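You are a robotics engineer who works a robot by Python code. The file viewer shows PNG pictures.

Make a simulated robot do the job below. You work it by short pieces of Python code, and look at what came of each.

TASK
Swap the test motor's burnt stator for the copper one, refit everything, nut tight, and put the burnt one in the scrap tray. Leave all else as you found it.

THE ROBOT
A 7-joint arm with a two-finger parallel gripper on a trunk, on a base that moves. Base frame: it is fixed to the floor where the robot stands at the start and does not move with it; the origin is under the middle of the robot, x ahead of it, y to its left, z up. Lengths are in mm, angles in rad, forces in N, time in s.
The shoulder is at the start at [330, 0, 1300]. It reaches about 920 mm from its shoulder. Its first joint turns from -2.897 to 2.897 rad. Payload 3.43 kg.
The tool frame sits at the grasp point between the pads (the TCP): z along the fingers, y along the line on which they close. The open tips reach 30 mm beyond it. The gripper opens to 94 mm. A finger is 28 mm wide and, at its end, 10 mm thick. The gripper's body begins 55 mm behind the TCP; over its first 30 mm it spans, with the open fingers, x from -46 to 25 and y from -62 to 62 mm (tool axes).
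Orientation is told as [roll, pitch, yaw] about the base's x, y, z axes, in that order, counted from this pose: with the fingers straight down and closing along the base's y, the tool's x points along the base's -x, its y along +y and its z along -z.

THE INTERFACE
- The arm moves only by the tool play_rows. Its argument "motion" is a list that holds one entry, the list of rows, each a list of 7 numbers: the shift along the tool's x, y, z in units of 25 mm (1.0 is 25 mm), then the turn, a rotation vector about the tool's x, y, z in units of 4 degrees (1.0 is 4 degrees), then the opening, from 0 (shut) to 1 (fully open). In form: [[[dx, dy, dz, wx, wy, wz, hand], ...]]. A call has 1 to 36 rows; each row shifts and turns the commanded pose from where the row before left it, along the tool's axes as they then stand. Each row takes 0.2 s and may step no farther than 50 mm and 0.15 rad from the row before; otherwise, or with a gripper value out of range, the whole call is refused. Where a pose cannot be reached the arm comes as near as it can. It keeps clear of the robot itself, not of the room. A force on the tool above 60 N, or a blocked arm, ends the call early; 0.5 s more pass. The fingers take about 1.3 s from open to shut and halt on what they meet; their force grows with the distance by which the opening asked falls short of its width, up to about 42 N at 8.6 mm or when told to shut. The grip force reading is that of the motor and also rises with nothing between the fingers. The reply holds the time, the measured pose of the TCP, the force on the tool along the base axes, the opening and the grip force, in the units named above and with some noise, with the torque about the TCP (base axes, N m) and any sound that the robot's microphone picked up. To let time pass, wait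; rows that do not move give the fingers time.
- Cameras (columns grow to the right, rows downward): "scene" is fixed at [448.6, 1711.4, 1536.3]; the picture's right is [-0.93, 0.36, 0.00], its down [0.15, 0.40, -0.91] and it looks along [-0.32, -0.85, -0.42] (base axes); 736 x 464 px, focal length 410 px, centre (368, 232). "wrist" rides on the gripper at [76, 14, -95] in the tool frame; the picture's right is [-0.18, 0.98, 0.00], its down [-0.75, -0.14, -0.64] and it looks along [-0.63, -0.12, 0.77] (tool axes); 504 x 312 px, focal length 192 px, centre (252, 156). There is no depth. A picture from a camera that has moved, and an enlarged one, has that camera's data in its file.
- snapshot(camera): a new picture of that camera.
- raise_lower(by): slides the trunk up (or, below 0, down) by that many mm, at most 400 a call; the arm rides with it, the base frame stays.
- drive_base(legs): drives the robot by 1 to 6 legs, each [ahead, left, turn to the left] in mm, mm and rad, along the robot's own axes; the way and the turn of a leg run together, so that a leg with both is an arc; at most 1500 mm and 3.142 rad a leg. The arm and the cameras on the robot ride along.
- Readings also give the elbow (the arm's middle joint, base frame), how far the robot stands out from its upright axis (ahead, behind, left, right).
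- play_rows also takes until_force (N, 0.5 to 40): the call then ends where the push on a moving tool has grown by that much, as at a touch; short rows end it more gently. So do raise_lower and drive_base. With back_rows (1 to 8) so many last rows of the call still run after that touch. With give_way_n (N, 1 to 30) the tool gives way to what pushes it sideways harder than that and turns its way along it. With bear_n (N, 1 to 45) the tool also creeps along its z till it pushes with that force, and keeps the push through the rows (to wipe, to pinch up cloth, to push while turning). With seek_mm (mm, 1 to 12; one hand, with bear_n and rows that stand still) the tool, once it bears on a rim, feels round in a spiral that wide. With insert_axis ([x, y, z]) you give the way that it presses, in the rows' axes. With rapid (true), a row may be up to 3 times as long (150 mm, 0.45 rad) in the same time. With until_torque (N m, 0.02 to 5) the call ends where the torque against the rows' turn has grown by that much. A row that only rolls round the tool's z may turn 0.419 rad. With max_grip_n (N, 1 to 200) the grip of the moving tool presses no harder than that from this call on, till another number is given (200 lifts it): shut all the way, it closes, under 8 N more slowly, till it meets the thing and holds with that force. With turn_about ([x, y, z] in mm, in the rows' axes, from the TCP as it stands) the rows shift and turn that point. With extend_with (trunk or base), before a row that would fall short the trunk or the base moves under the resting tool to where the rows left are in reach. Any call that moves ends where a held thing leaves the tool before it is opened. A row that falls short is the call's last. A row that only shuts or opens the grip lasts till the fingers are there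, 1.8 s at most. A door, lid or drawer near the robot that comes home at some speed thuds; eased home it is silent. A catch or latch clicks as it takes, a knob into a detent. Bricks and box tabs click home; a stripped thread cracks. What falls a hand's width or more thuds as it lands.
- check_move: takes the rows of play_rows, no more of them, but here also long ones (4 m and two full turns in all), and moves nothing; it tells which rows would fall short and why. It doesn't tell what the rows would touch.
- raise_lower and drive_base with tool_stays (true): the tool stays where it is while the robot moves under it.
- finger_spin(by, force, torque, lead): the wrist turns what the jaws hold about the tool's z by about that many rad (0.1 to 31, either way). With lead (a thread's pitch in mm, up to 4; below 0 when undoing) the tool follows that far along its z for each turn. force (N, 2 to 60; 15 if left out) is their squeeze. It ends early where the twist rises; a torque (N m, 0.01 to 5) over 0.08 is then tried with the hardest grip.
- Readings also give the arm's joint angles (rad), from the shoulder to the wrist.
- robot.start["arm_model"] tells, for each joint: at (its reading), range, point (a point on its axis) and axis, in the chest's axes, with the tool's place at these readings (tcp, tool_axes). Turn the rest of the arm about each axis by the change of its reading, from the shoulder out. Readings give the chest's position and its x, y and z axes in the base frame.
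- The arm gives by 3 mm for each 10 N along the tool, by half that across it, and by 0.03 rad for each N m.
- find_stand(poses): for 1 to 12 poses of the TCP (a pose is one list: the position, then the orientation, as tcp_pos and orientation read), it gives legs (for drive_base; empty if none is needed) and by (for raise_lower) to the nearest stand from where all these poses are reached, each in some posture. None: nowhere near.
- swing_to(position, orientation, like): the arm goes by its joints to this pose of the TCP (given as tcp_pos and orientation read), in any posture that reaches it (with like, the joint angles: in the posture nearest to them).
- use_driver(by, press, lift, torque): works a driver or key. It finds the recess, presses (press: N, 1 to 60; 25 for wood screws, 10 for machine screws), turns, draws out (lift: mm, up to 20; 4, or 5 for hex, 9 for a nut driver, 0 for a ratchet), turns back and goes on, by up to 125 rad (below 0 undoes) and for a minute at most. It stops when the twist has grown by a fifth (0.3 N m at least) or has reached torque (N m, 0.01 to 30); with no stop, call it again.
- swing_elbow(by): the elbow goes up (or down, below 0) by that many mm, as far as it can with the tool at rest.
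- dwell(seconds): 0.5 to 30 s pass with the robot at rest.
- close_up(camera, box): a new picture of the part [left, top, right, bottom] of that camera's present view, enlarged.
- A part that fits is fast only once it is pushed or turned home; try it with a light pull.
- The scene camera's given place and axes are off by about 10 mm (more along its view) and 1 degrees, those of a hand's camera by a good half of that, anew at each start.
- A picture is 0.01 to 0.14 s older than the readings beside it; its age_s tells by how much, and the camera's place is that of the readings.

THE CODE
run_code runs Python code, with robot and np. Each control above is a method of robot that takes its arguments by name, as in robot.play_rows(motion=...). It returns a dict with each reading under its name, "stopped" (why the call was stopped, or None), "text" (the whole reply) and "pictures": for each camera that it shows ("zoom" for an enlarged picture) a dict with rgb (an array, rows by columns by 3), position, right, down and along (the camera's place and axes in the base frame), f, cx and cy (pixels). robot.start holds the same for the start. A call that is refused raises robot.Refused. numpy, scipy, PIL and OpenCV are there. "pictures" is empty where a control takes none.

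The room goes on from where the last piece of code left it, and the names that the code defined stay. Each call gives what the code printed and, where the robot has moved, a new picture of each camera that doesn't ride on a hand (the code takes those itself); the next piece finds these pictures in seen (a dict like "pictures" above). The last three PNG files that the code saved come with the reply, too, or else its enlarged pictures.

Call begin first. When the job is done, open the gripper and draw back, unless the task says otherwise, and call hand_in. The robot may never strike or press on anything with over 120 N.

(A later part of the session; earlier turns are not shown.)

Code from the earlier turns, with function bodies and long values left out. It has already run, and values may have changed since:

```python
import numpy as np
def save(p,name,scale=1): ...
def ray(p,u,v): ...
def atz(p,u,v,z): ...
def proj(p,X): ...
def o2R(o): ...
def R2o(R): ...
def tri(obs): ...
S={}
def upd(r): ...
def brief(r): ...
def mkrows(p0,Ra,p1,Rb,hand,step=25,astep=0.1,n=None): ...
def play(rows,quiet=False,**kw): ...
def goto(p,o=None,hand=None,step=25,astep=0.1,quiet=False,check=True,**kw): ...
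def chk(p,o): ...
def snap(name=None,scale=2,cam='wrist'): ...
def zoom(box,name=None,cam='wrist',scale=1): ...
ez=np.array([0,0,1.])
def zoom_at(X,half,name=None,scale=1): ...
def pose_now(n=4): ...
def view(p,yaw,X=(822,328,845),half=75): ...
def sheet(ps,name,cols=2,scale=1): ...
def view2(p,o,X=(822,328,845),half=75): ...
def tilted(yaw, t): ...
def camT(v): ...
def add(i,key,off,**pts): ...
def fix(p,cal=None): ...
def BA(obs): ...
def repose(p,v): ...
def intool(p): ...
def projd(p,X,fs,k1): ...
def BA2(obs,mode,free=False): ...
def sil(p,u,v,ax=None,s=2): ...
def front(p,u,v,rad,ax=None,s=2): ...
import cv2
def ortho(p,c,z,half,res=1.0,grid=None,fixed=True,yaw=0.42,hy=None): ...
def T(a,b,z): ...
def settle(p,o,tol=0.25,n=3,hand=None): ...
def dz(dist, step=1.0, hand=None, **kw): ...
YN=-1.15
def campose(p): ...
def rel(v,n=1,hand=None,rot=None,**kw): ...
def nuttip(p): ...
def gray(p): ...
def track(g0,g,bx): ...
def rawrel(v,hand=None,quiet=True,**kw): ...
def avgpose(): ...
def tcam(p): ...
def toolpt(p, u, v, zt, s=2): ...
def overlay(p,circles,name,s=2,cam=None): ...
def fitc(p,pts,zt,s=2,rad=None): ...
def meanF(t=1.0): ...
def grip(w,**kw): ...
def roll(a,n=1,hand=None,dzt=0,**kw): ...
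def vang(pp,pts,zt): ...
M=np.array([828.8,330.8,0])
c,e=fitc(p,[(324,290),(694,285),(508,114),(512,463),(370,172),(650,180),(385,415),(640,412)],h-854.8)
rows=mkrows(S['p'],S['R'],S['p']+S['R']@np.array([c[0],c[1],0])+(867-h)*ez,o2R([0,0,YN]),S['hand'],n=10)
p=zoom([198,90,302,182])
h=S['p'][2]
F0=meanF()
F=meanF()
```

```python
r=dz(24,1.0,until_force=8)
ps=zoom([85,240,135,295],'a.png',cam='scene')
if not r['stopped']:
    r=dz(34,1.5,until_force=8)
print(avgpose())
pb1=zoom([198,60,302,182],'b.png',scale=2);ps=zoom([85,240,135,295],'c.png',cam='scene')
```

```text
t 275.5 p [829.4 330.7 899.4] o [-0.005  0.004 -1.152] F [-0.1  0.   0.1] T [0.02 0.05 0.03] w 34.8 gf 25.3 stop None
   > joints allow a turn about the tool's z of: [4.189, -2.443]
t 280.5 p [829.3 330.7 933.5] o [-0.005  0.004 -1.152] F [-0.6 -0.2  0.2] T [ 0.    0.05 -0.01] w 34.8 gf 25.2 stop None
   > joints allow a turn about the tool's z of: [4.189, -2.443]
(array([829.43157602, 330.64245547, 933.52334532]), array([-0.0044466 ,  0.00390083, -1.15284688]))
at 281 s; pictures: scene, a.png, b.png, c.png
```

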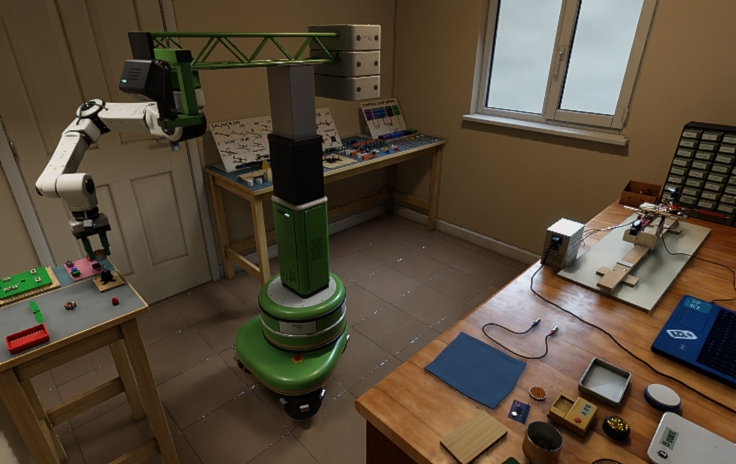

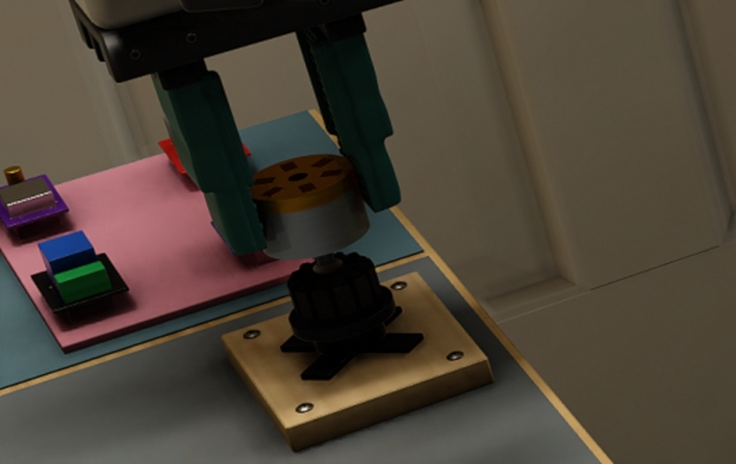

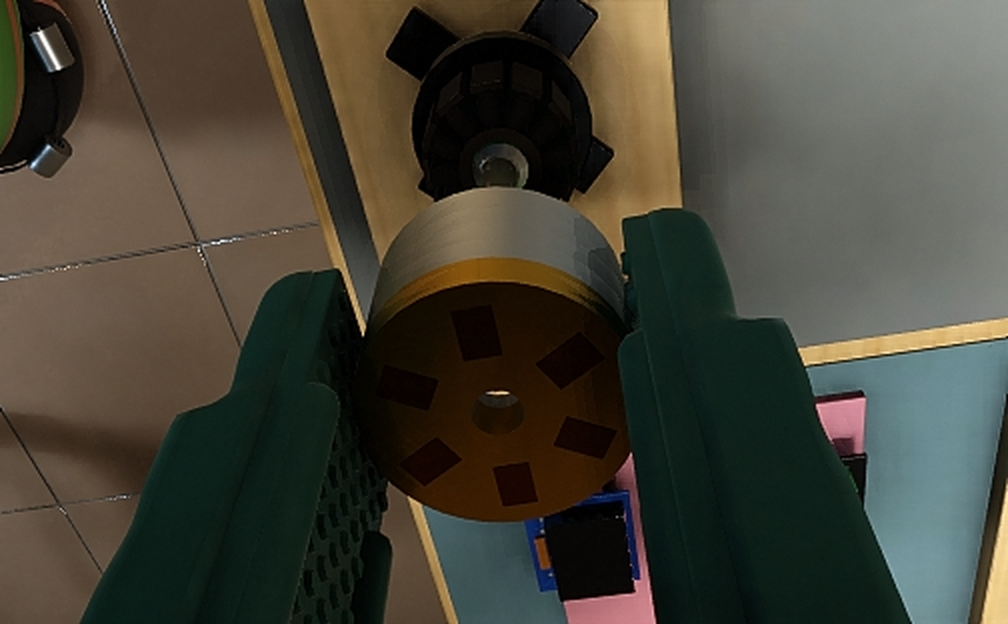

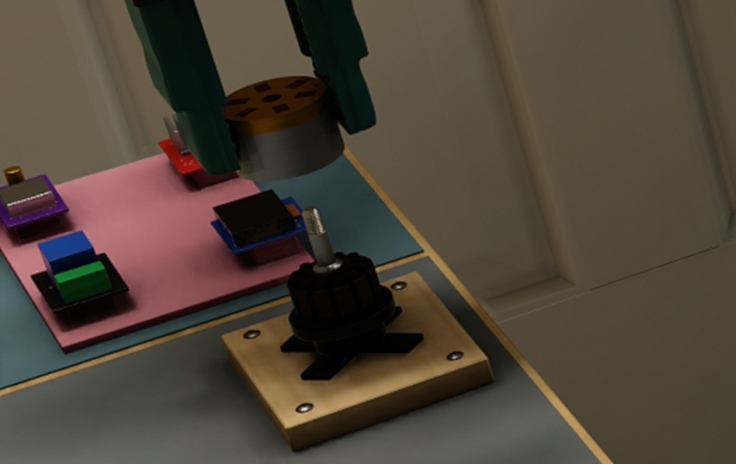

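```python
goto(T(115,-15,933),S['R'],step=15,quiet=True)
goto(T(115,-15,851),S['R'],step=15,quiet=True); print(avgpose(),S['r']['joint angles'])
r=dz(-17,0.5,until_force=2.5)
print(avgpose()); BELLP=S['p'].copy(); BELLPR=S['R'].copy()
pb2=zoom([198,90,302,182],'a.png',scale=2)
if r['stopped']:
    grip(48); pb3=zoom([198,90,302,182],'b.png',scale=2)
    dz(85,12,quiet=True)
ps=zoom([0,260,120,340],'c.png',cam='scene')
```

```text
(array([938.15581548, 364.67944792, 849.77381846]), array([-0.00543491,  0.00402829, -1.15203849])) [1.061, 1.426, -2.094, 1.62, -1.758, 1.063, -0.913]
t 290.4 p [938.4 363.5 839. ] o [-0.005  0.004 -1.152] F [ 0.1 -0.1  1.3] T [ 0.01  0.03 -0.01] w 34.8 gf 24.9 stop stopped in row 23: the force on the tool changed by as much as was asked; the commanded pose now lies on the row's line, as far along as the tool got
   > joints allow a turn about the tool's z of: [4.712, -2.094]
   > stopped in row 23: the force on the tool changed by as much as was asked; the commanded pose now lies on the row's line, as far along as the tool got
(array([938.47893577, 364.27868278, 838.21106036]), array([-0.00409783,  0.00400455, -1.15194987]))
t 291.9 p [938.6 363.6 838.6] o [-0.005  0.004 -1.152] F [-0.3  0.2  0. ] T [0.03 0.04 0.02] w 47.8 gf 0.0 stop None
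   > mean force: [-0.19, -0.22, 0.41]
   > joints allow a turn about the tool's z of: [4.712, -2.094]
at 294 s; pictures: scene, a.png, b.png, c.png
```

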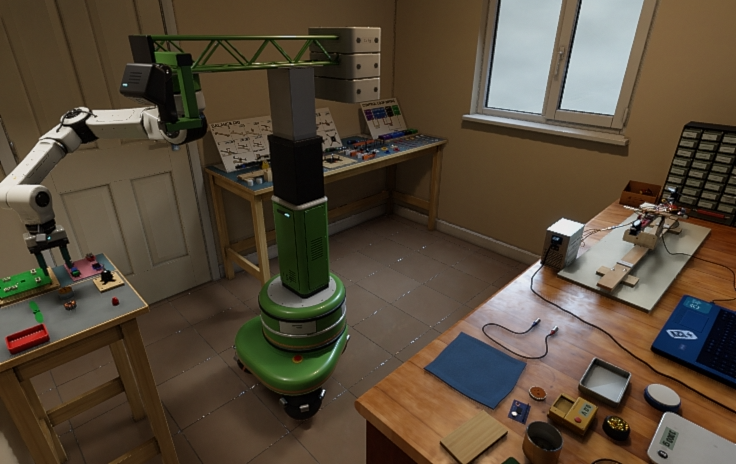

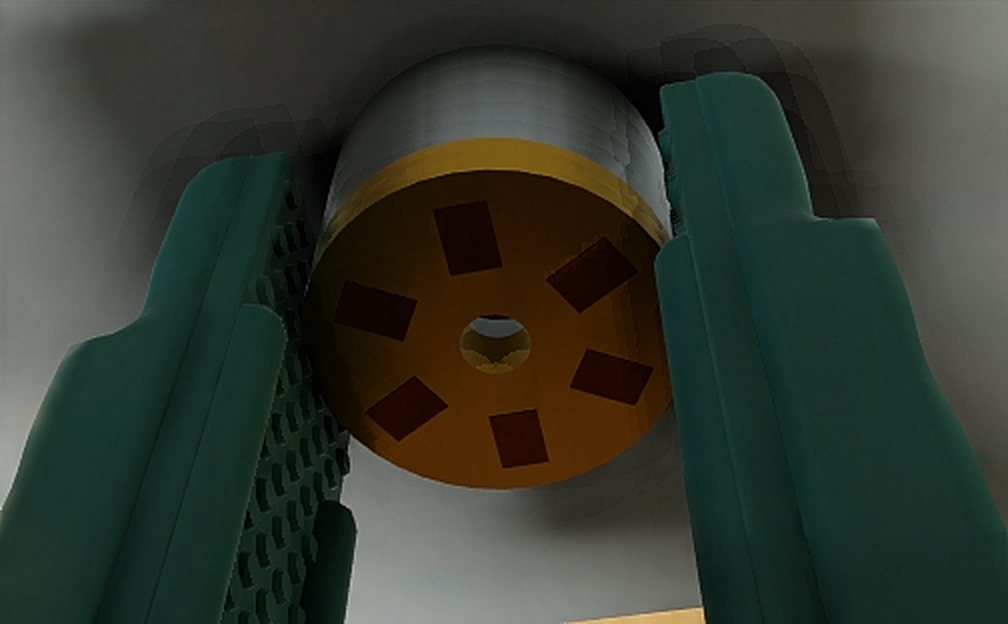

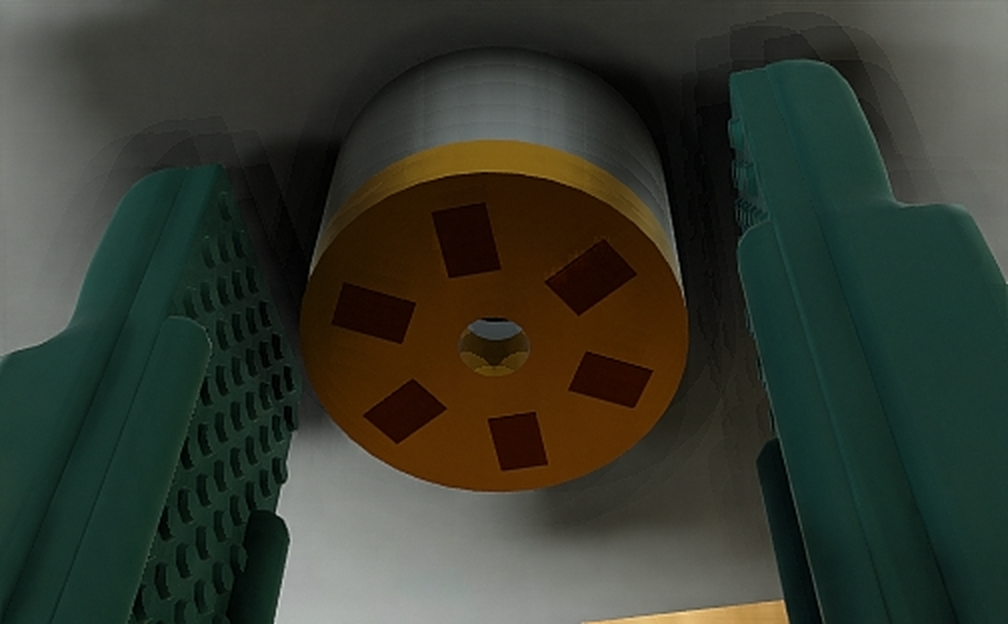

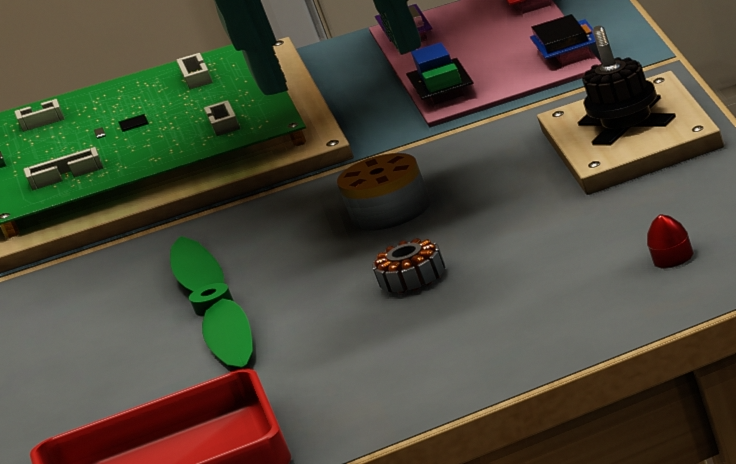

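```python
def bright(p,name,g=0.5,scale=2):
    q=dict(p); q['rgb']=(255*(np.asarray(p['rgb'])/255.)**g).astype(np.uint8); save(q,name,scale); return q
d=np.array([np.cos(YN),np.sin(YN),0])
goto(M+[0,0,925],[0,0,YN],quiet=True,hand=60/94)
goto(M+[0,0,890]-65*d,tilted(YN,0.5),quiet=True); print(avgpose())
zs2=zoom_at(M+[0,0,845],48); bright(zs2,'a.png')
goto(M+[0,0,925]-30*d,[0,0,YN],quiet=True)
goto(M+[0,0,912],[0,0,YN],quiet=True,hand=44/94); print(avgpose())
p=zoom([208,60,292,132]); bright(p,'b.png'); h=S['p'][2]
```

```text
(array([801.40703963, 391.48769048, 887.35069365]), array([-0.00211806, -0.49532507, -1.14094396]))
(array([828.42928656, 332.51406844, 911.3344843 ]), array([-0.00133525,  0.00298534, -1.14881434]))
at 301 s; pictures: scene, a.png, b.png
```

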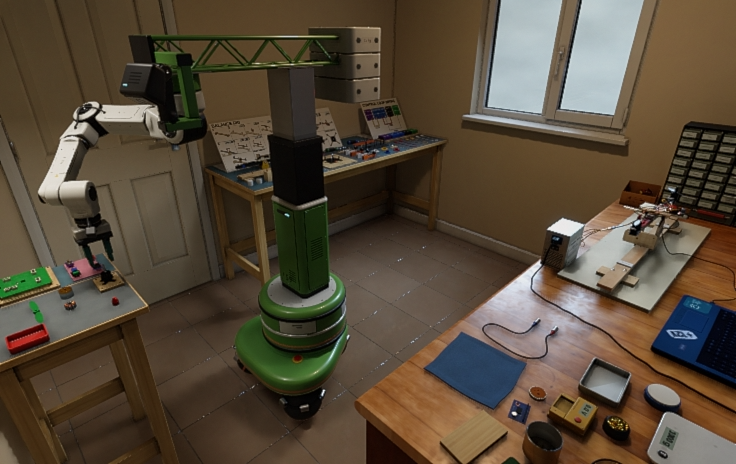

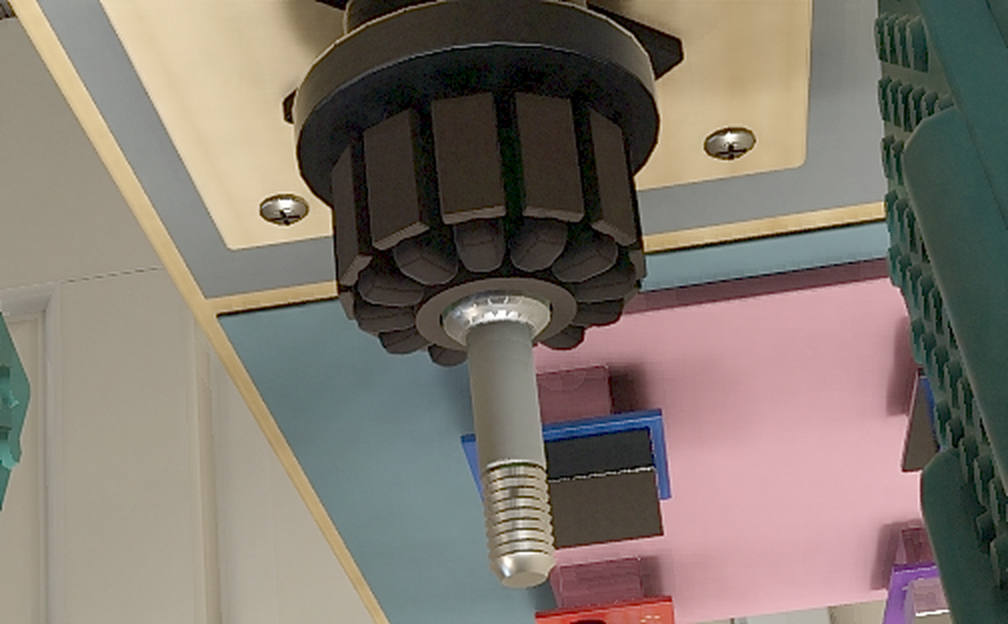

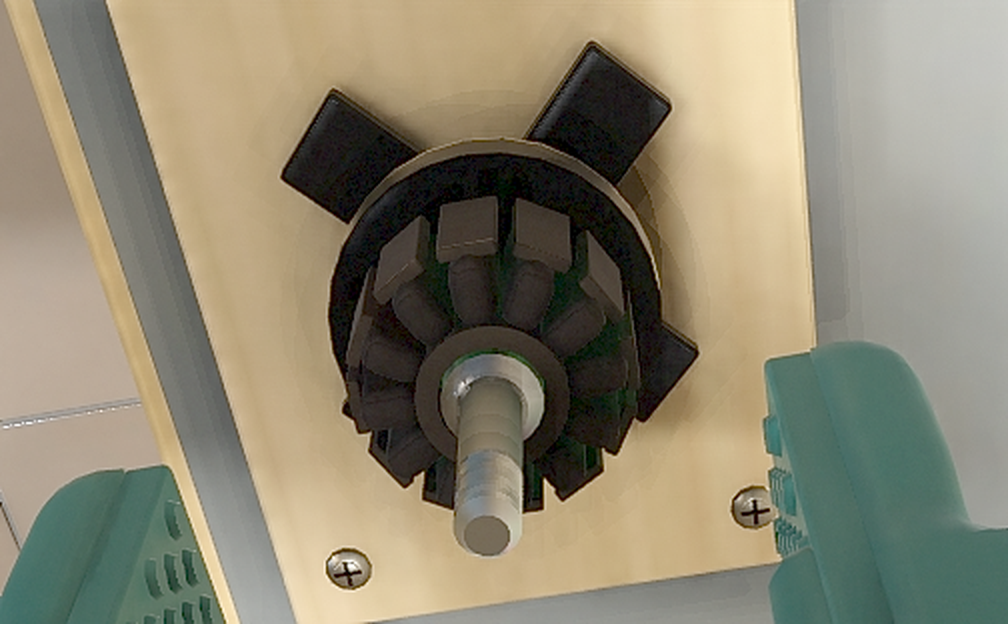

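```python
print('axis',sil(zs2,490,560),sil(zs2,554,556),sil(zs2,521,572),sil(zs2,467,345),sil(zs2,535,340))
print('teeth',front(zs2,462,96,14),front(zs2,474,211,14),'base top',front(zs2,470,42,17),'hub top',front(zs2,495,277,7.5),'cone top',front(zs2,500,321,3),'thread',front(zs2,514,463,3))
for zt in (846,847.5,849): print(zt,fitc(p,[(414,400),(570,395),(490,324),(437,345),(547,344),(435,448),(548,449)],h-zt))
print(fitc(p,[(464,536),(511,536),(488,515),(488,556)],h-873.3))
c,e=fitc(p,[(414,400),(570,395),(490,324),(437,345),(547,344),(435,448),(548,449)],h-847.5)
print(S['p']+S['R']@np.array([c[0],c[1],h-847.5]))
```

```text
axis (-2.7, 869.7) (2.84, 870.0) (-0.14, 871.1) (-2.88, 848.9) (3.29, 849.1)
teeth 831.6 843.2 base top 828.2 hub top 846.2 cone top 848.3 thread 862.1
846 (array([-1.91, -1.28,  7.48]), array([-0.02, -0.04, -0.02, -0.04,  0.1 ,  0.07, -0.04]))
847.5 (array([-1.23, -1.12,  7.41]), array([-0.02, -0.04, -0.02, -0.04,  0.1 ,  0.07, -0.04]))
849 (array([-0.56, -0.96,  7.33]), array([-0.02, -0.04, -0.02, -0.04,  0.1 ,  0.07, -0.04]))
(array([-1.31, -1.1 ,  1.93]), array([ 0.01,  0.02, -0.02, -0.02]))
[827.75549629 331.07218988 847.49816487]
at 301 s; pictures: none, as the robot has not moved
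```

```python
rows=mkrows(S['p'],S['R'],S['p']+S['R']@np.array([c[0],c[1],0])+(864.5-h)*ez,o2R([0,0,YN]),S['hand'],n=10)
r=play(rows,until_force=4); print(avgpose())
p=zoom([198,80,302,182]); h=S['p'][2]
overlay(bright(p,'a.png'),[([0,0,h-847],7.5),([0,0,h-873.3],1.9)],'a.png'); 
```

```text
t 303.3 p [827.3 330.3 863.5] o [ 0.003 -0.005 -1.147] F [-0.6 -0.5  0. ] T [0.   0.   0.01] w 43.7 gf 0.1 stop None
   > joints allow a turn about the tool's z of: [4.363, -2.618]
(array([826.43936998, 329.99200564, 864.45234105]), array([ 0.00285248, -0.00314709, -1.14829004]))
at 304 s; pictures: scene, a.png
```

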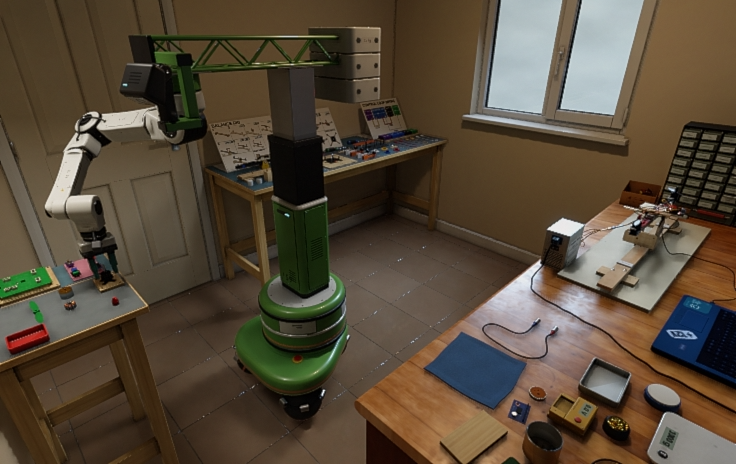

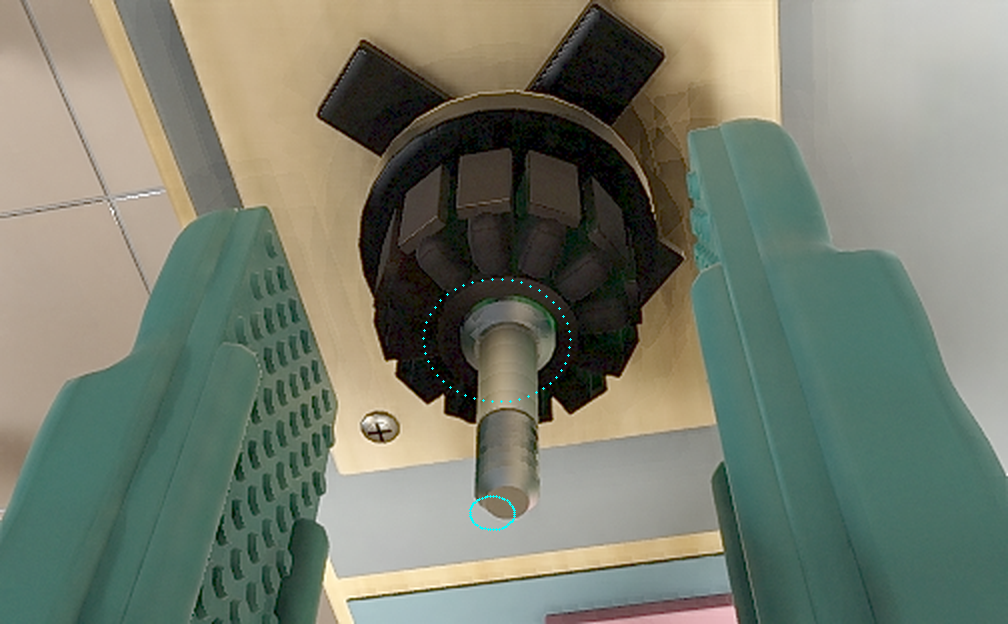

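```python
rawrel([0.5,1.2,0]); F0=meanF()
grip(0,max_grip_n=20); F=meanF(); print('F tool',S['R'].T@(F-F0)); print(avgpose()); ST0=S['p'].copy(); STR=S['R'].copy()
pst0=zoom([198,80,302,182]); bright(pst0,'a.png')
r=dz(18,1.0,until_force=10)
ps=zoom([85,240,135,295],'b.png',cam='scene')
if not r['stopped']:
    r=dz(42,1.5,until_force=8)
print(avgpose())
pst1=zoom([198,60,302,182]); bright(pst1,'c.png')
```

```text
t 306.8 p [830.  332.4 866.7] o [ 0.003 -0.004 -1.149] F [-0.2 -0.3  1.3] T [-0.03 -0.01 -0.01] w 27.7 gf 18.7 stop None
   > mean force: [-0.19, -0.06, 0.48]
   > joints allow a turn about the tool's z of: [4.363, -2.618]
F tool [ 0.54997409 -0.49598255 -0.5336945 ]
(array([829.8749338 , 331.97241369, 866.34599288]), array([ 0.00338591, -0.00314589, -1.14881335]))
t 312.3 p [830.3 332.3 883.8] o [ 0.002 -0.004 -1.149] F [-0.9 -0.2 -0.1] T [-0.02 -0.01 -0.01] w 27.7 gf 19.6 stop None
   > joints allow a turn about the tool's z of: [4.363, -2.618]
t 318.2 p [828.9 332.  927.2] o [ 0.003 -0.005 -1.149] F [-0.7  0.1 -0.3] T [ 0.   -0.01  0.01] w 27.7 gf 19.2 stop None
   > joints allow a turn about the tool's z of: [4.014, -2.443]
(array([828.96256819, 332.02300402, 926.78243788]), array([ 0.00300159, -0.00356657, -1.14872848]))
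at 319 s; pictures: scene, a.png, b.png, c.png
```

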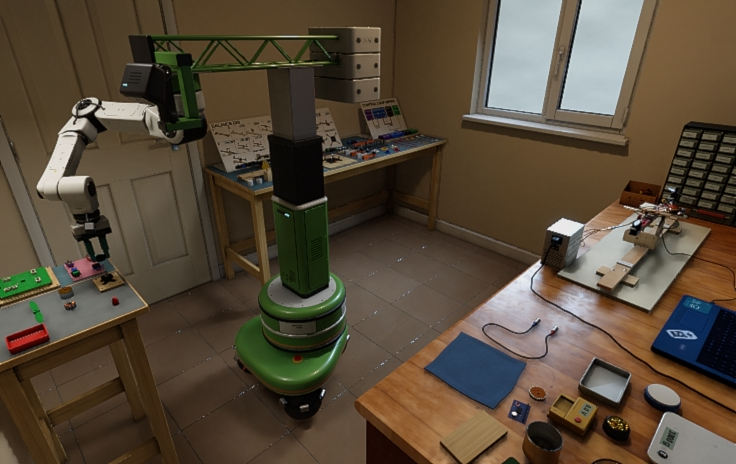

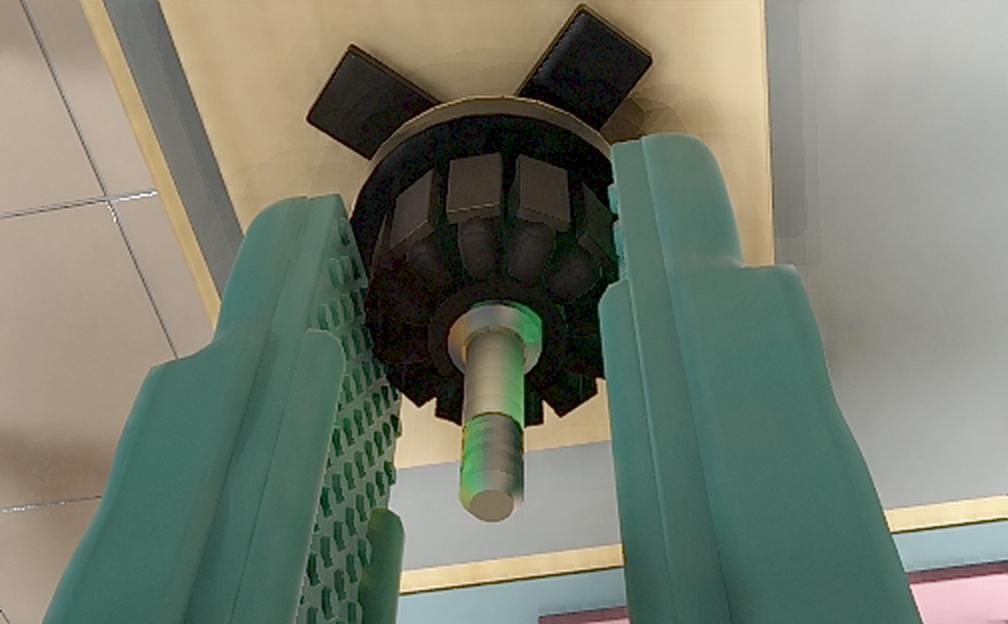

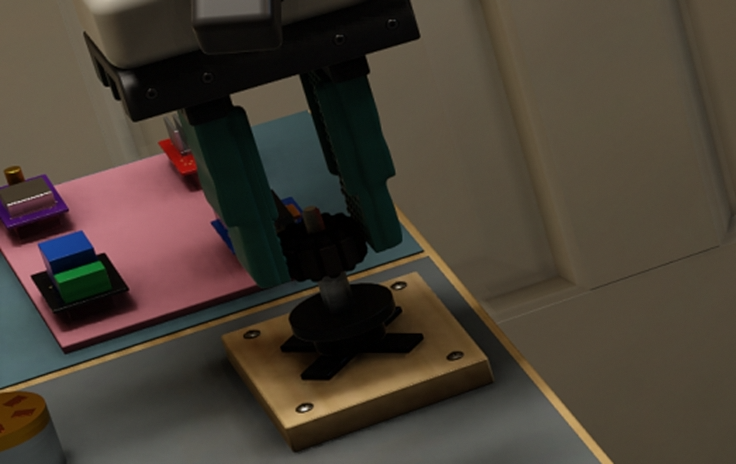

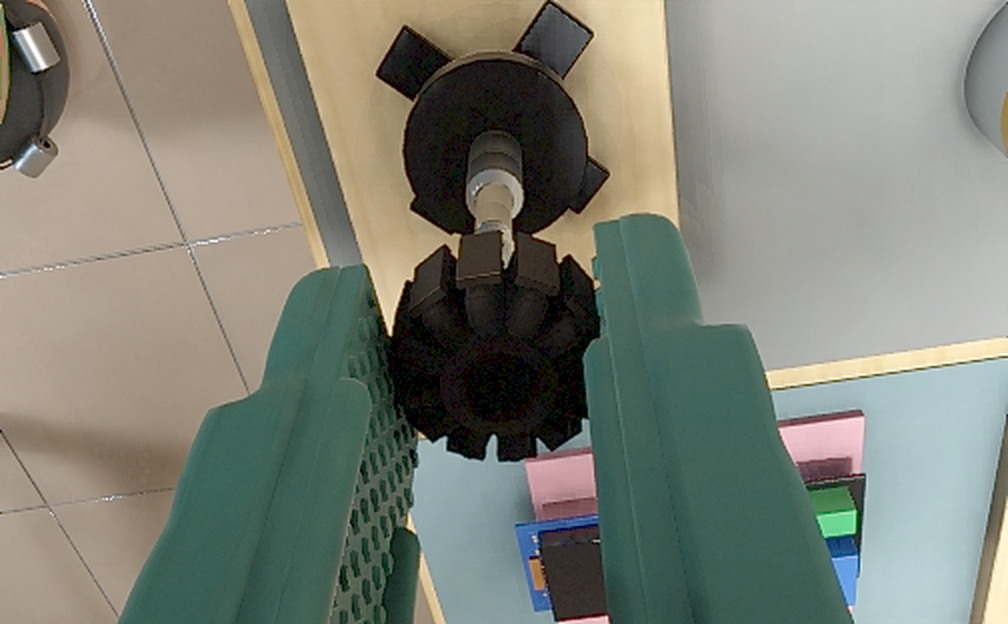

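```python
goto(T(110,150,927),S['R'],step=15,quiet=True)
goto(T(110,150,848),S['R'],step=15,quiet=True); print(avgpose(),S['r']['joint angles'])
r=dz(-17,0.5,until_force=2.5)
print(avgpose()); OLDP=S['p'].copy(); OLDR=S['R'].copy()
pst2=zoom([198,80,302,182]); bright(pst2,'a.png')
if r['stopped']:
    grip(42); pst3=zoom([198,80,302,182])
    dz(50,12,quiet=True)
    goto([912.6,441.6,885],[0,0,YN],quiet=True); print(avgpose())
    p=zoom([208,60,292,132],'b.png',scale=2); h=S['p'][2]
ps=zoom([0,270,130,360],'c.png',cam='scene')
```

```text
(array([868.91328179, 513.29200564, 848.42009265]), array([ 0.00353288, -0.00347537, -1.14929061])) [0.71, 1.396, -2.068, 1.669, -1.824, 1.107, -0.496]
t 329.9 p [868.1 513.7 835.2] o [ 0.003 -0.004 -1.149] F [0.4 0.2 1.6] T [ 0.03 -0.01 -0.04] w 27.7 gf 19.2 stop stopped in row 28: the force on the tool changed by as much as was asked; the commanded pose now lies on the row's line, as far along as the tool got
   > joints allow a turn about the tool's z of: [4.189, -2.443]
   > stopped in row 28: the force on the tool changed by as much as was asked; the commanded pose now lies on the row's line, as far along as the tool got
(array([868.88158869, 513.70428459, 834.56395017]), array([ 0.00367955, -0.00340743, -1.14917223]))
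t 331.2 p [868.2 513.7 834.8] o [ 0.003 -0.004 -1.149] F [0.6 0.8 0.8] T [ 0.03 -0.04  0.04] w 41.7 gf 0.1 stop None
   > mean force: [0.1, 0.12, 0.55]
   > joints allow a turn about the tool's z of: [4.189, -2.443]
(array([911.78707658, 441.82146809, 884.90858707]), array([-0.00190497,  0.00262526, -1.14994455]))
at 334 s; pictures: scene, a.png, b.png, c.png
```

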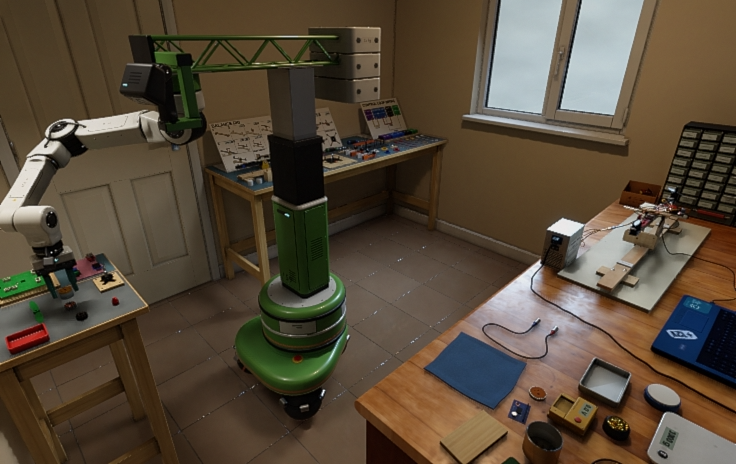

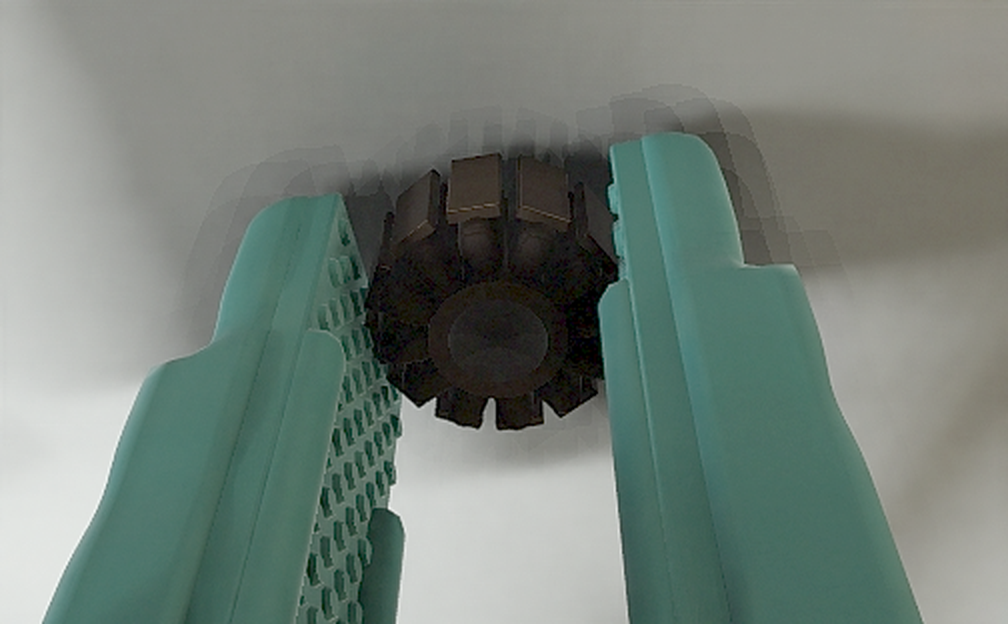

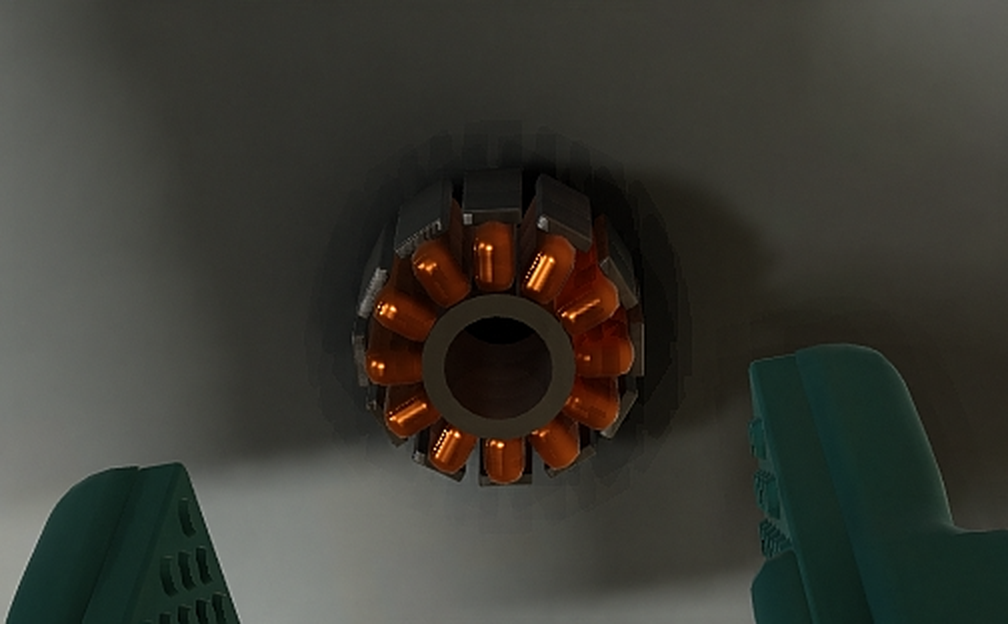

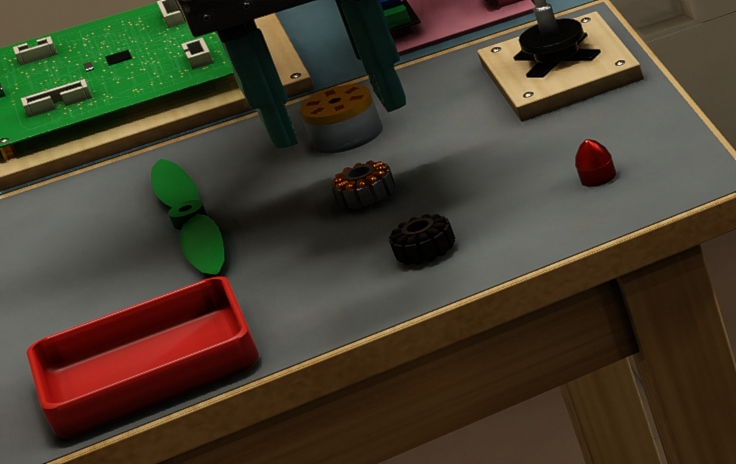

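```python
c,e=fitc(p,[(422,368),(576,363),(498,294),(501,440),(445,314),(553,313),(446,420),(555,417)],h-817.3); print(c,e)
print(fitc(p,[(444,370),(552,366),(498,316),(499,420)],h-817.3))
print(S['p']+S['R']@np.array([c[0],c[1],h-817.3]))
rows=mkrows(S['p'],S['R'],S['p']+S['R']@np.array([c[0],c[1],0])+(835.5-h)*ez,o2R([0,0,YN]),S['hand'],n=10)
r=play(rows,until_force=4); print(avgpose())
p=zoom([198,80,302,182]); h=S['p'][2]
overlay(bright(p,'a.png',0.7),[([0,0,h-817.3],7.5)],'a.png'); 
```

```text
[ 0.03 -0.25  7.39] [-0.01 -0.02 -0.07  0.   -0.01  0.11  0.05 -0.05]
(array([ 0.02, -0.36,  5.21]), array([-0.03, -0.03,  0.03,  0.03]))
[911.35657096 441.85610017 817.30091065]
t 336.8 p [913.2 443.  836. ] o [-0.003  0.003 -1.15 ] F [-0.9  0.1  0.6] T [ 0.02  0.01 -0.01] w 41.7 gf 0.2 stop None
   > joints allow a turn about the tool's z of: [4.363, -2.269]
(array([912.67425283, 442.93903473, 835.84830526]), array([-0.00200624,  0.00344442, -1.14961907]))
at 337 s; pictures: scene, a.png
```

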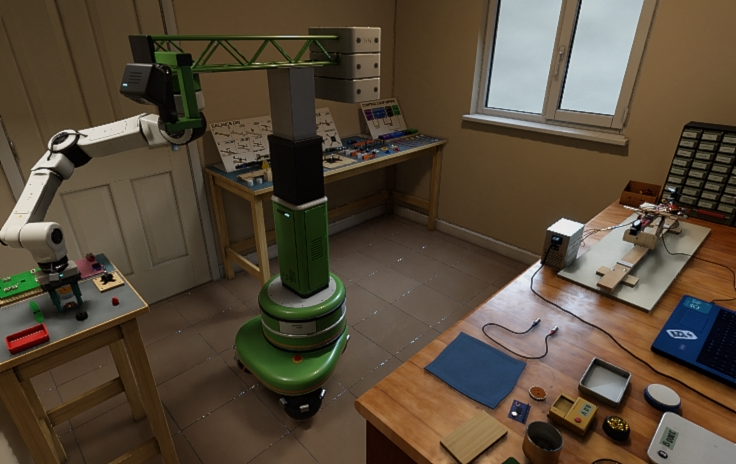

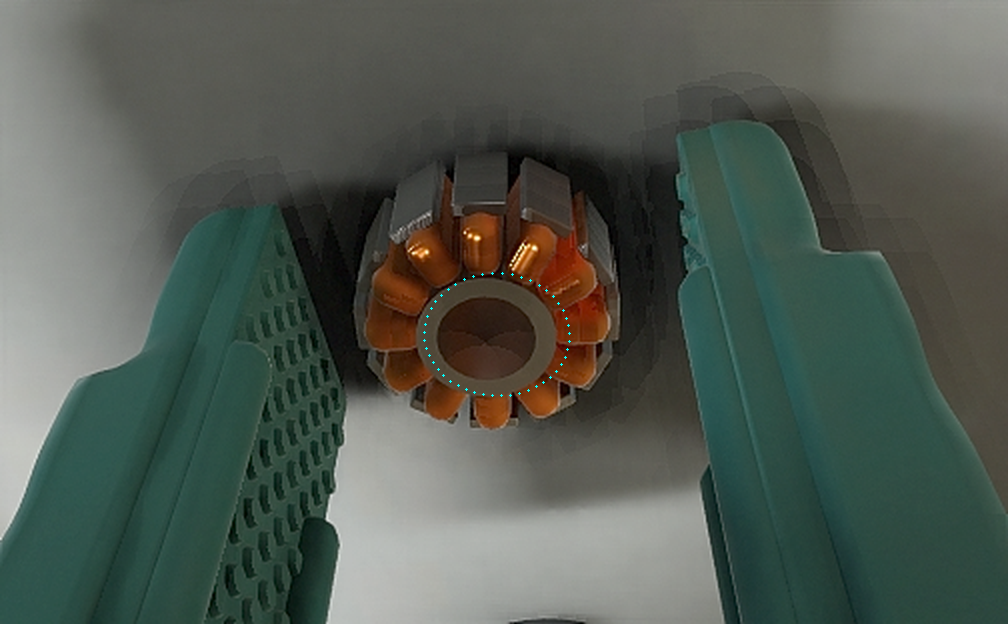

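```python
c,e=fitc(p,[(417,337),(557,335),(486,279),(487,393)],h-817.3); print(c)
a=toolpt(p,481,206,h-814.3); b=toolpt(p,491,423,h-814.3); ang=np.arctan2(a[1]-b[1],a[0]-b[0]); print(a,b,ang)
play([[c[0]/25/2,c[1]/25/2,0,0,0,ang/2/np.radians(4),S['hand']]]*2,quiet=True)
grip(0,max_grip_n=20); print(avgpose()); NEW0=S['p'].copy()
pn0=zoom([198,80,302,182]); bright(pn0,'a.png',0.7)
dz(10,2,quiet=True); dz(82,12,quiet=True)
goto(M+[0,0,925],[0,0,YN],step=15,quiet=True); print(avgpose()); h=S['p'][2]
pn1=zoom([198,60,302,182]); bright(pn1,'b.png',0.7); ps=zoom([85,240,135,295],'c.png',cam='scene')
```

```text
[ 0.01 -1.02  7.12]
[13.29886552  0.99738386 21.54830526] [-13.12283098  -3.28825802  21.54830526] 0.1608011838110024
t 339.6 p [912.1 441.1 836.1] o [ 0.003 -0.002 -1.314] F [0.  0.7 0.7] T [-0.01  0.   -0.03] w 27.7 gf 19.8 stop None
   > mean force: [-0.15, -0.02, 0.23]
   > joints allow a turn about the tool's z of: [4.363, -2.443]
(array([911.55510295, 440.91763377, 836.02088602]), array([ 0.00219915, -0.00170878, -1.31414113]))
(array([829.00968766, 331.7696349 , 926.2037081 ]), array([-0.00534746,  0.00307198, -1.1464128 ]))
at 346 s; pictures: scene, a.png, b.png, c.png
```

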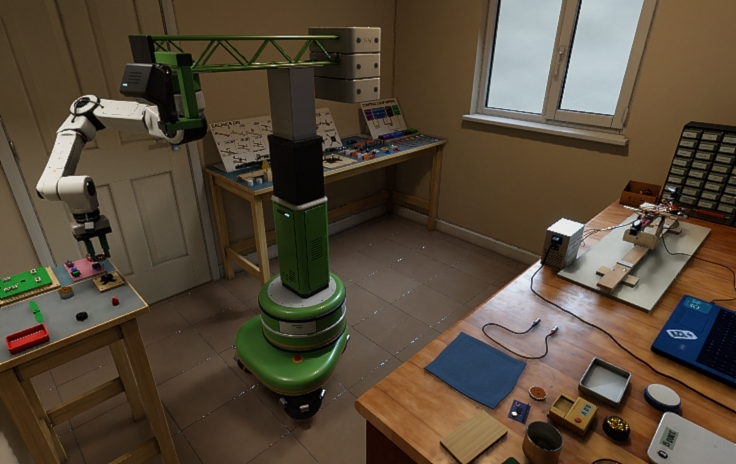

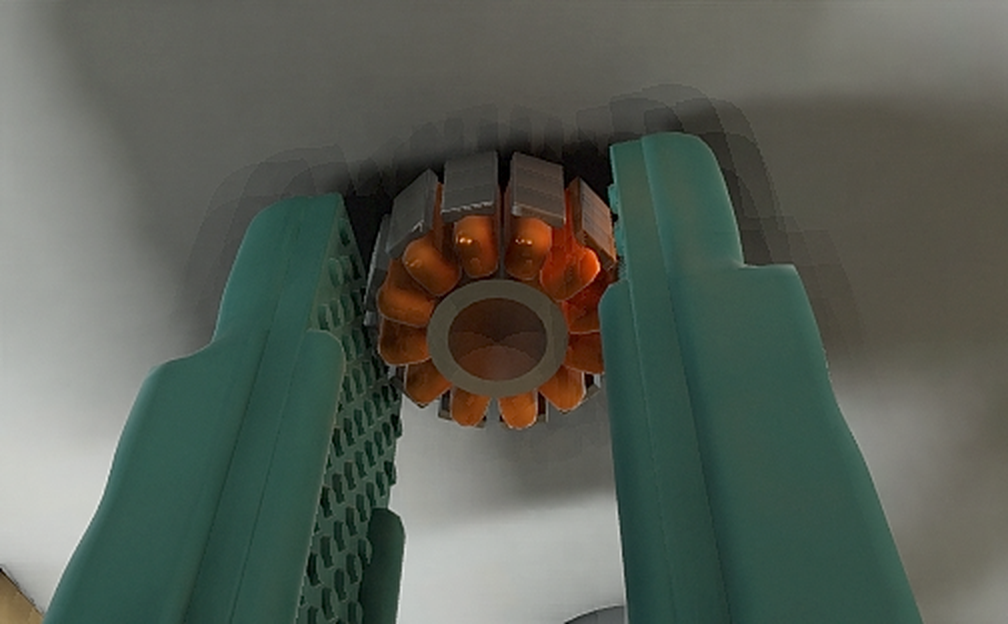

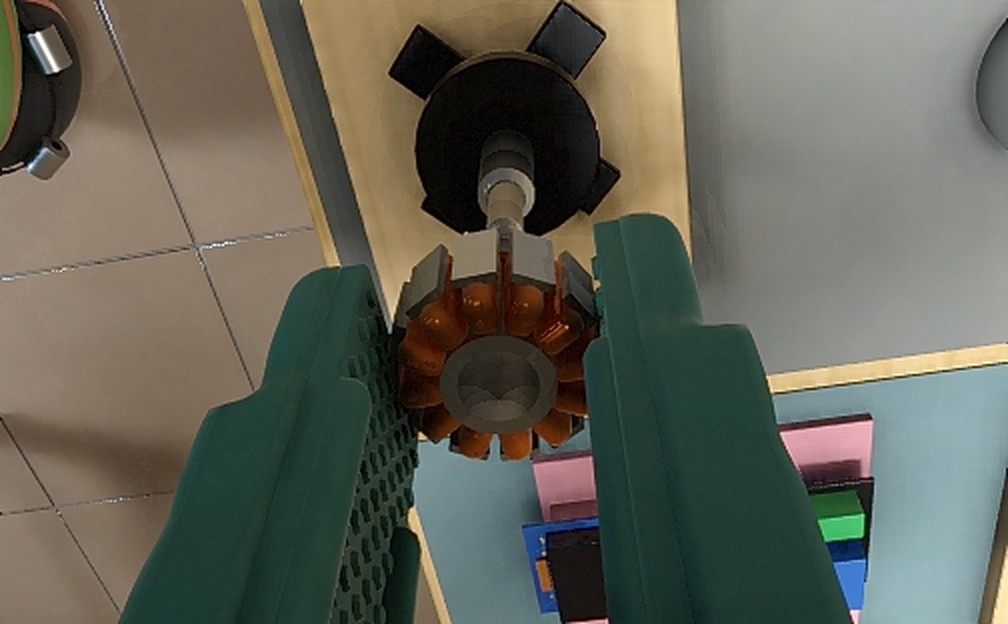

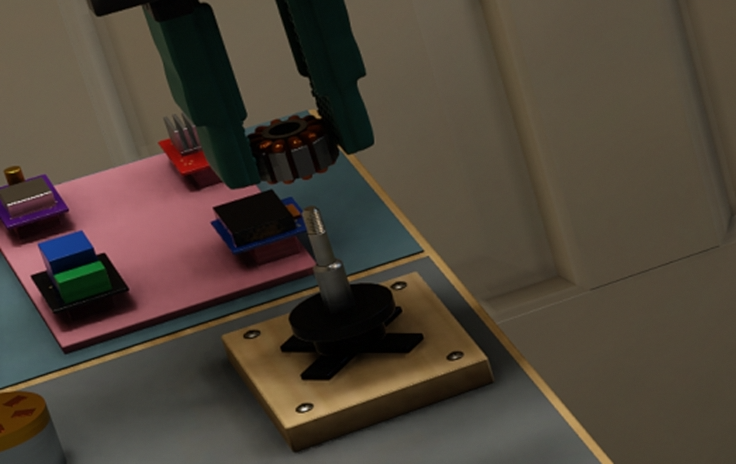

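```python
YB=0.409; bx=np.array([np.cos(YB),np.sin(YB),0]); by=np.array([-np.sin(YB),np.cos(YB),0])
SC=dict(A=-25.7*bx-35.6*by,B=-25.7*bx+35.6*by,C=25.7*bx+35.6*by,D=25.7*bx-35.6*by)
def screwpx(p,X):
    q=fix(p); u,v=proj(q,X); im=cv2.GaussianBlur(np.asarray(p['rgb']).astype(np.float32),(0,0),1.0)
    rad=2.8*q['f']/((X-q['position'])@q['along']); w=int(rad*2.0)
    x0,y0=int(u)-w,int(v)-w
    if x0<0 or y0<0 or x0+2*w>im.shape[1] or y0+2*w>im.shape[0]: return None
    c=im[y0:y0+2*w,x0:x0+2*w]; med=np.median(c.reshape(-1,3),0)
    m=(np.abs(c-med).sum(2)>0.3*med.sum()).astype(np.uint8)
    m=cv2.morphologyEx(m,cv2.MORPH_CLOSE,np.ones((3,3),np.uint8))
    n,lab,st,ce=cv2.connectedComponentsWithStats(m)
    ks=[k for k in range(1,n) if np.linalg.norm(ce[k]-w)<rad*1.2 and st[k,4]>10]
    if not ks: return None
    pts=np.argwhere(np.isin(lab,ks))[:,::-1].astype(np.int32); hull=cv2.convexHull(pts); mo=cv2.moments(hull)
    return np.array([x0+mo['m10']/mo['m00']+.5,y0+mo['m01']/mo['m00']+.5]),np.sqrt(mo['m00']/np.pi)/rad
def locate(keys='BC',part=(0,0,36),show=None,verbose=True):
    avgpose(); pf=fix(snap())
    uv=np.array([proj(pf,M+SC[k]+812*ez) for k in keys]); lo=uv.min(0)-12; hi=uv.max(0)+12
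    p=zoom([max(lo[0],0),max(lo[1],0),min(hi[0],504),min(hi[1],312)])
    q=tcam(p); R=S['R']; out=[]; Xs=[]
    for k in keys:
        s=screwpx(p,M+SC[k]+812*ez)
        if s is None: print('no',k); continue
        o,dv=ray(q,*s[0]); o=S['p']+R@o; dv=R@dv; X=o+dv*(812-o[2])/dv[2]; Xs.append(X); out.append(X-SC[k])
        if verbose: print(k,s[0].round(1),round(s[1],2),(X-SC[k]).round(2))
    Mx=np.mean(out,0); e=Mx-(S['p']+R@np.array(part,float)); e[2]=0
    if verbose: print('p',S['p'].round(1),R2o(R).round(3),'dist',np.linalg.norm(Xs[0]-Xs[1]).round(2),'need world',e.round(2),'tool',(R.T@e).round(2))
    if show: save(p,show,2)
    return e
print(fitc(pn0,[(427,340),(569,337),(497,280),(498,396)],836-817.3))
e=locate(show='a.png')
```

```text
(array([-0.55,  0.02,  7.26]), array([ 0.11,  0.11, -0.11, -0.11]))
B [ 75.5 174.8] 1.68 [828.71 332.75 812.  ]
C [421.3 117.7] 1.12 [827.88 331.03 812.  ]
p [827.9 331.5 926.4] [-0.005  0.004 -1.147] dist 49.97 need world [0.59 0.31 0.  ] tool [ 0.04  0.67 -0.  ]
at 347 s; pictures: scene, a.png
```

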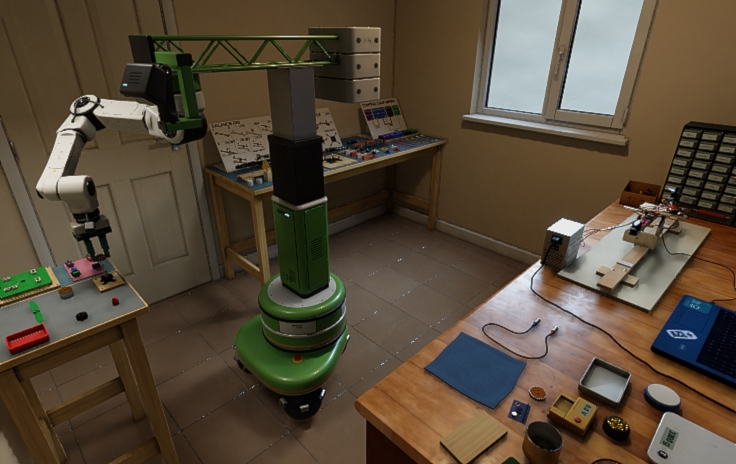

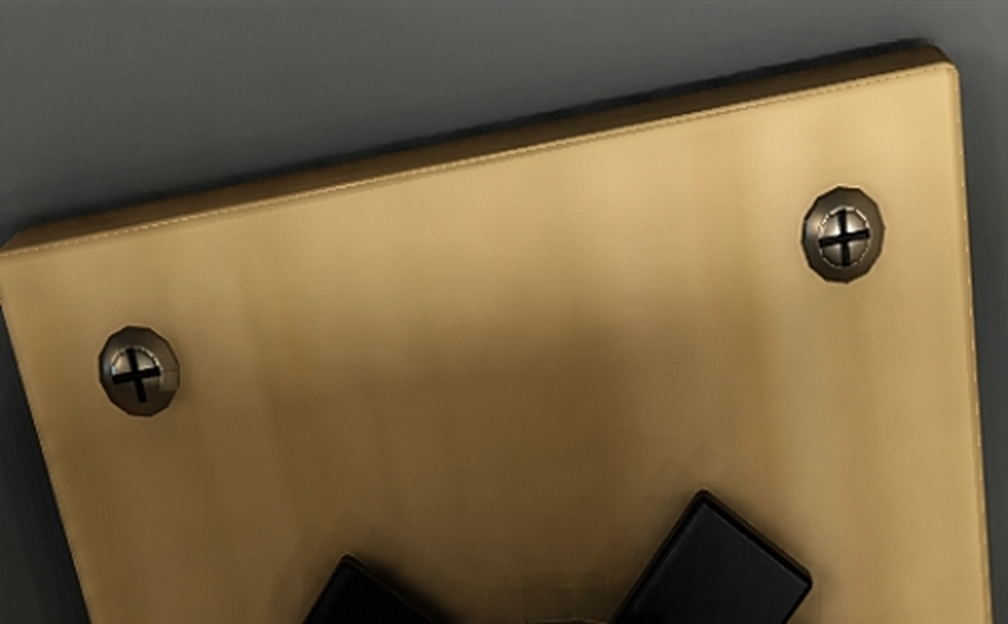

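```python
from scipy.ndimage import map_coordinates
from scipy.optimize import minimize
def circ_score(q,g,X,rad,angs,dr=0.25):
    out=[]
    for rr in (rad-dr,rad+dr):
        Pn=X+rr*np.c_[np.cos(angs),np.sin(angs),0*angs]; D=Pn-q['position']; z=D@q['along']
        u=q['cx']+q['f']*(D@q['right'])/z-.5; v=q['cy']+q['f']*(D@q['down'])/z-.5
        out.append(map_coordinates(g,[v,u],order=1,mode='nearest'))
    return out[1]-out[0]
def screwpx(p,X):
    q=fix(p); g=np.log(cv2.GaussianBlur(np.asarray(p['rgb'])[...,0].astype(np.float32),(0,0),0.8)+15); angs=np.linspace(0,2*np.pi,48,endpoint=False)
    f=lambda x: -np.mean(np.clip(circ_score(q,g,X+[x[0],x[1],0],x[2],angs),-0.3,0.5))
    best=min(([a,b,2.95] for a in np.arange(-4,4.1,0.3) for b in np.arange(-4,4.1,0.3)),key=f)
    s=minimize(f,best,method='Nelder-Mead',options=dict(initial_simplex=np.array(best)+np.r_[np.zeros((1,3)),0.15*np.eye(3)],xatol=0.01))
    return proj(q,X+[s.x[0],s.x[1],0]),s.x[2]
e=locate(part=(-0.3,0,36))
# reference: same measure in stored pictures is not possible, so check with the base disc
q=tcam(pn1); c,_=fitc(pn1,[(416,145),(599,140),(510,55),(440,85),(575,80),(430,195)],926.2-829); print(c, 'disc offset world',(S['R']@np.array([c[0],c[1],97.2])-S['R']@np.array([-0.3,0,36])).round(2))
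c,_=fitc(pst1,[(404,148),(588,143),(498,57),(430,85),(563,82),(415,195)],926.8-829); print(c, 'old: disc offset world',(o2R([0.003,-0.0036,-1.1487])@np.array([c[0]+0.3,c[1],97.8-36])).round(2))
```

```text
B [ 68.9 185.5] 3.02 [827.95 331.19 812.  ]
C [421.5 118.4] 2.95 [827.93 330.99 812.  ]
p [827.9 331.5 926.5] [-0.005  0.004 -1.147] dist 51.3 need world [ 0.11 -0.21  0.  ] tool [-0.23  0.01 -0.  ]
[-0.26  0.67 17.09] disc offset world [  0.23   0.44 -61.2 ]
[-0.7  -1.62 17.37] old: disc offset world [ -1.05  -1.16 -61.8 ]
at 347 s; pictures: scene, 426_zoom.png
```

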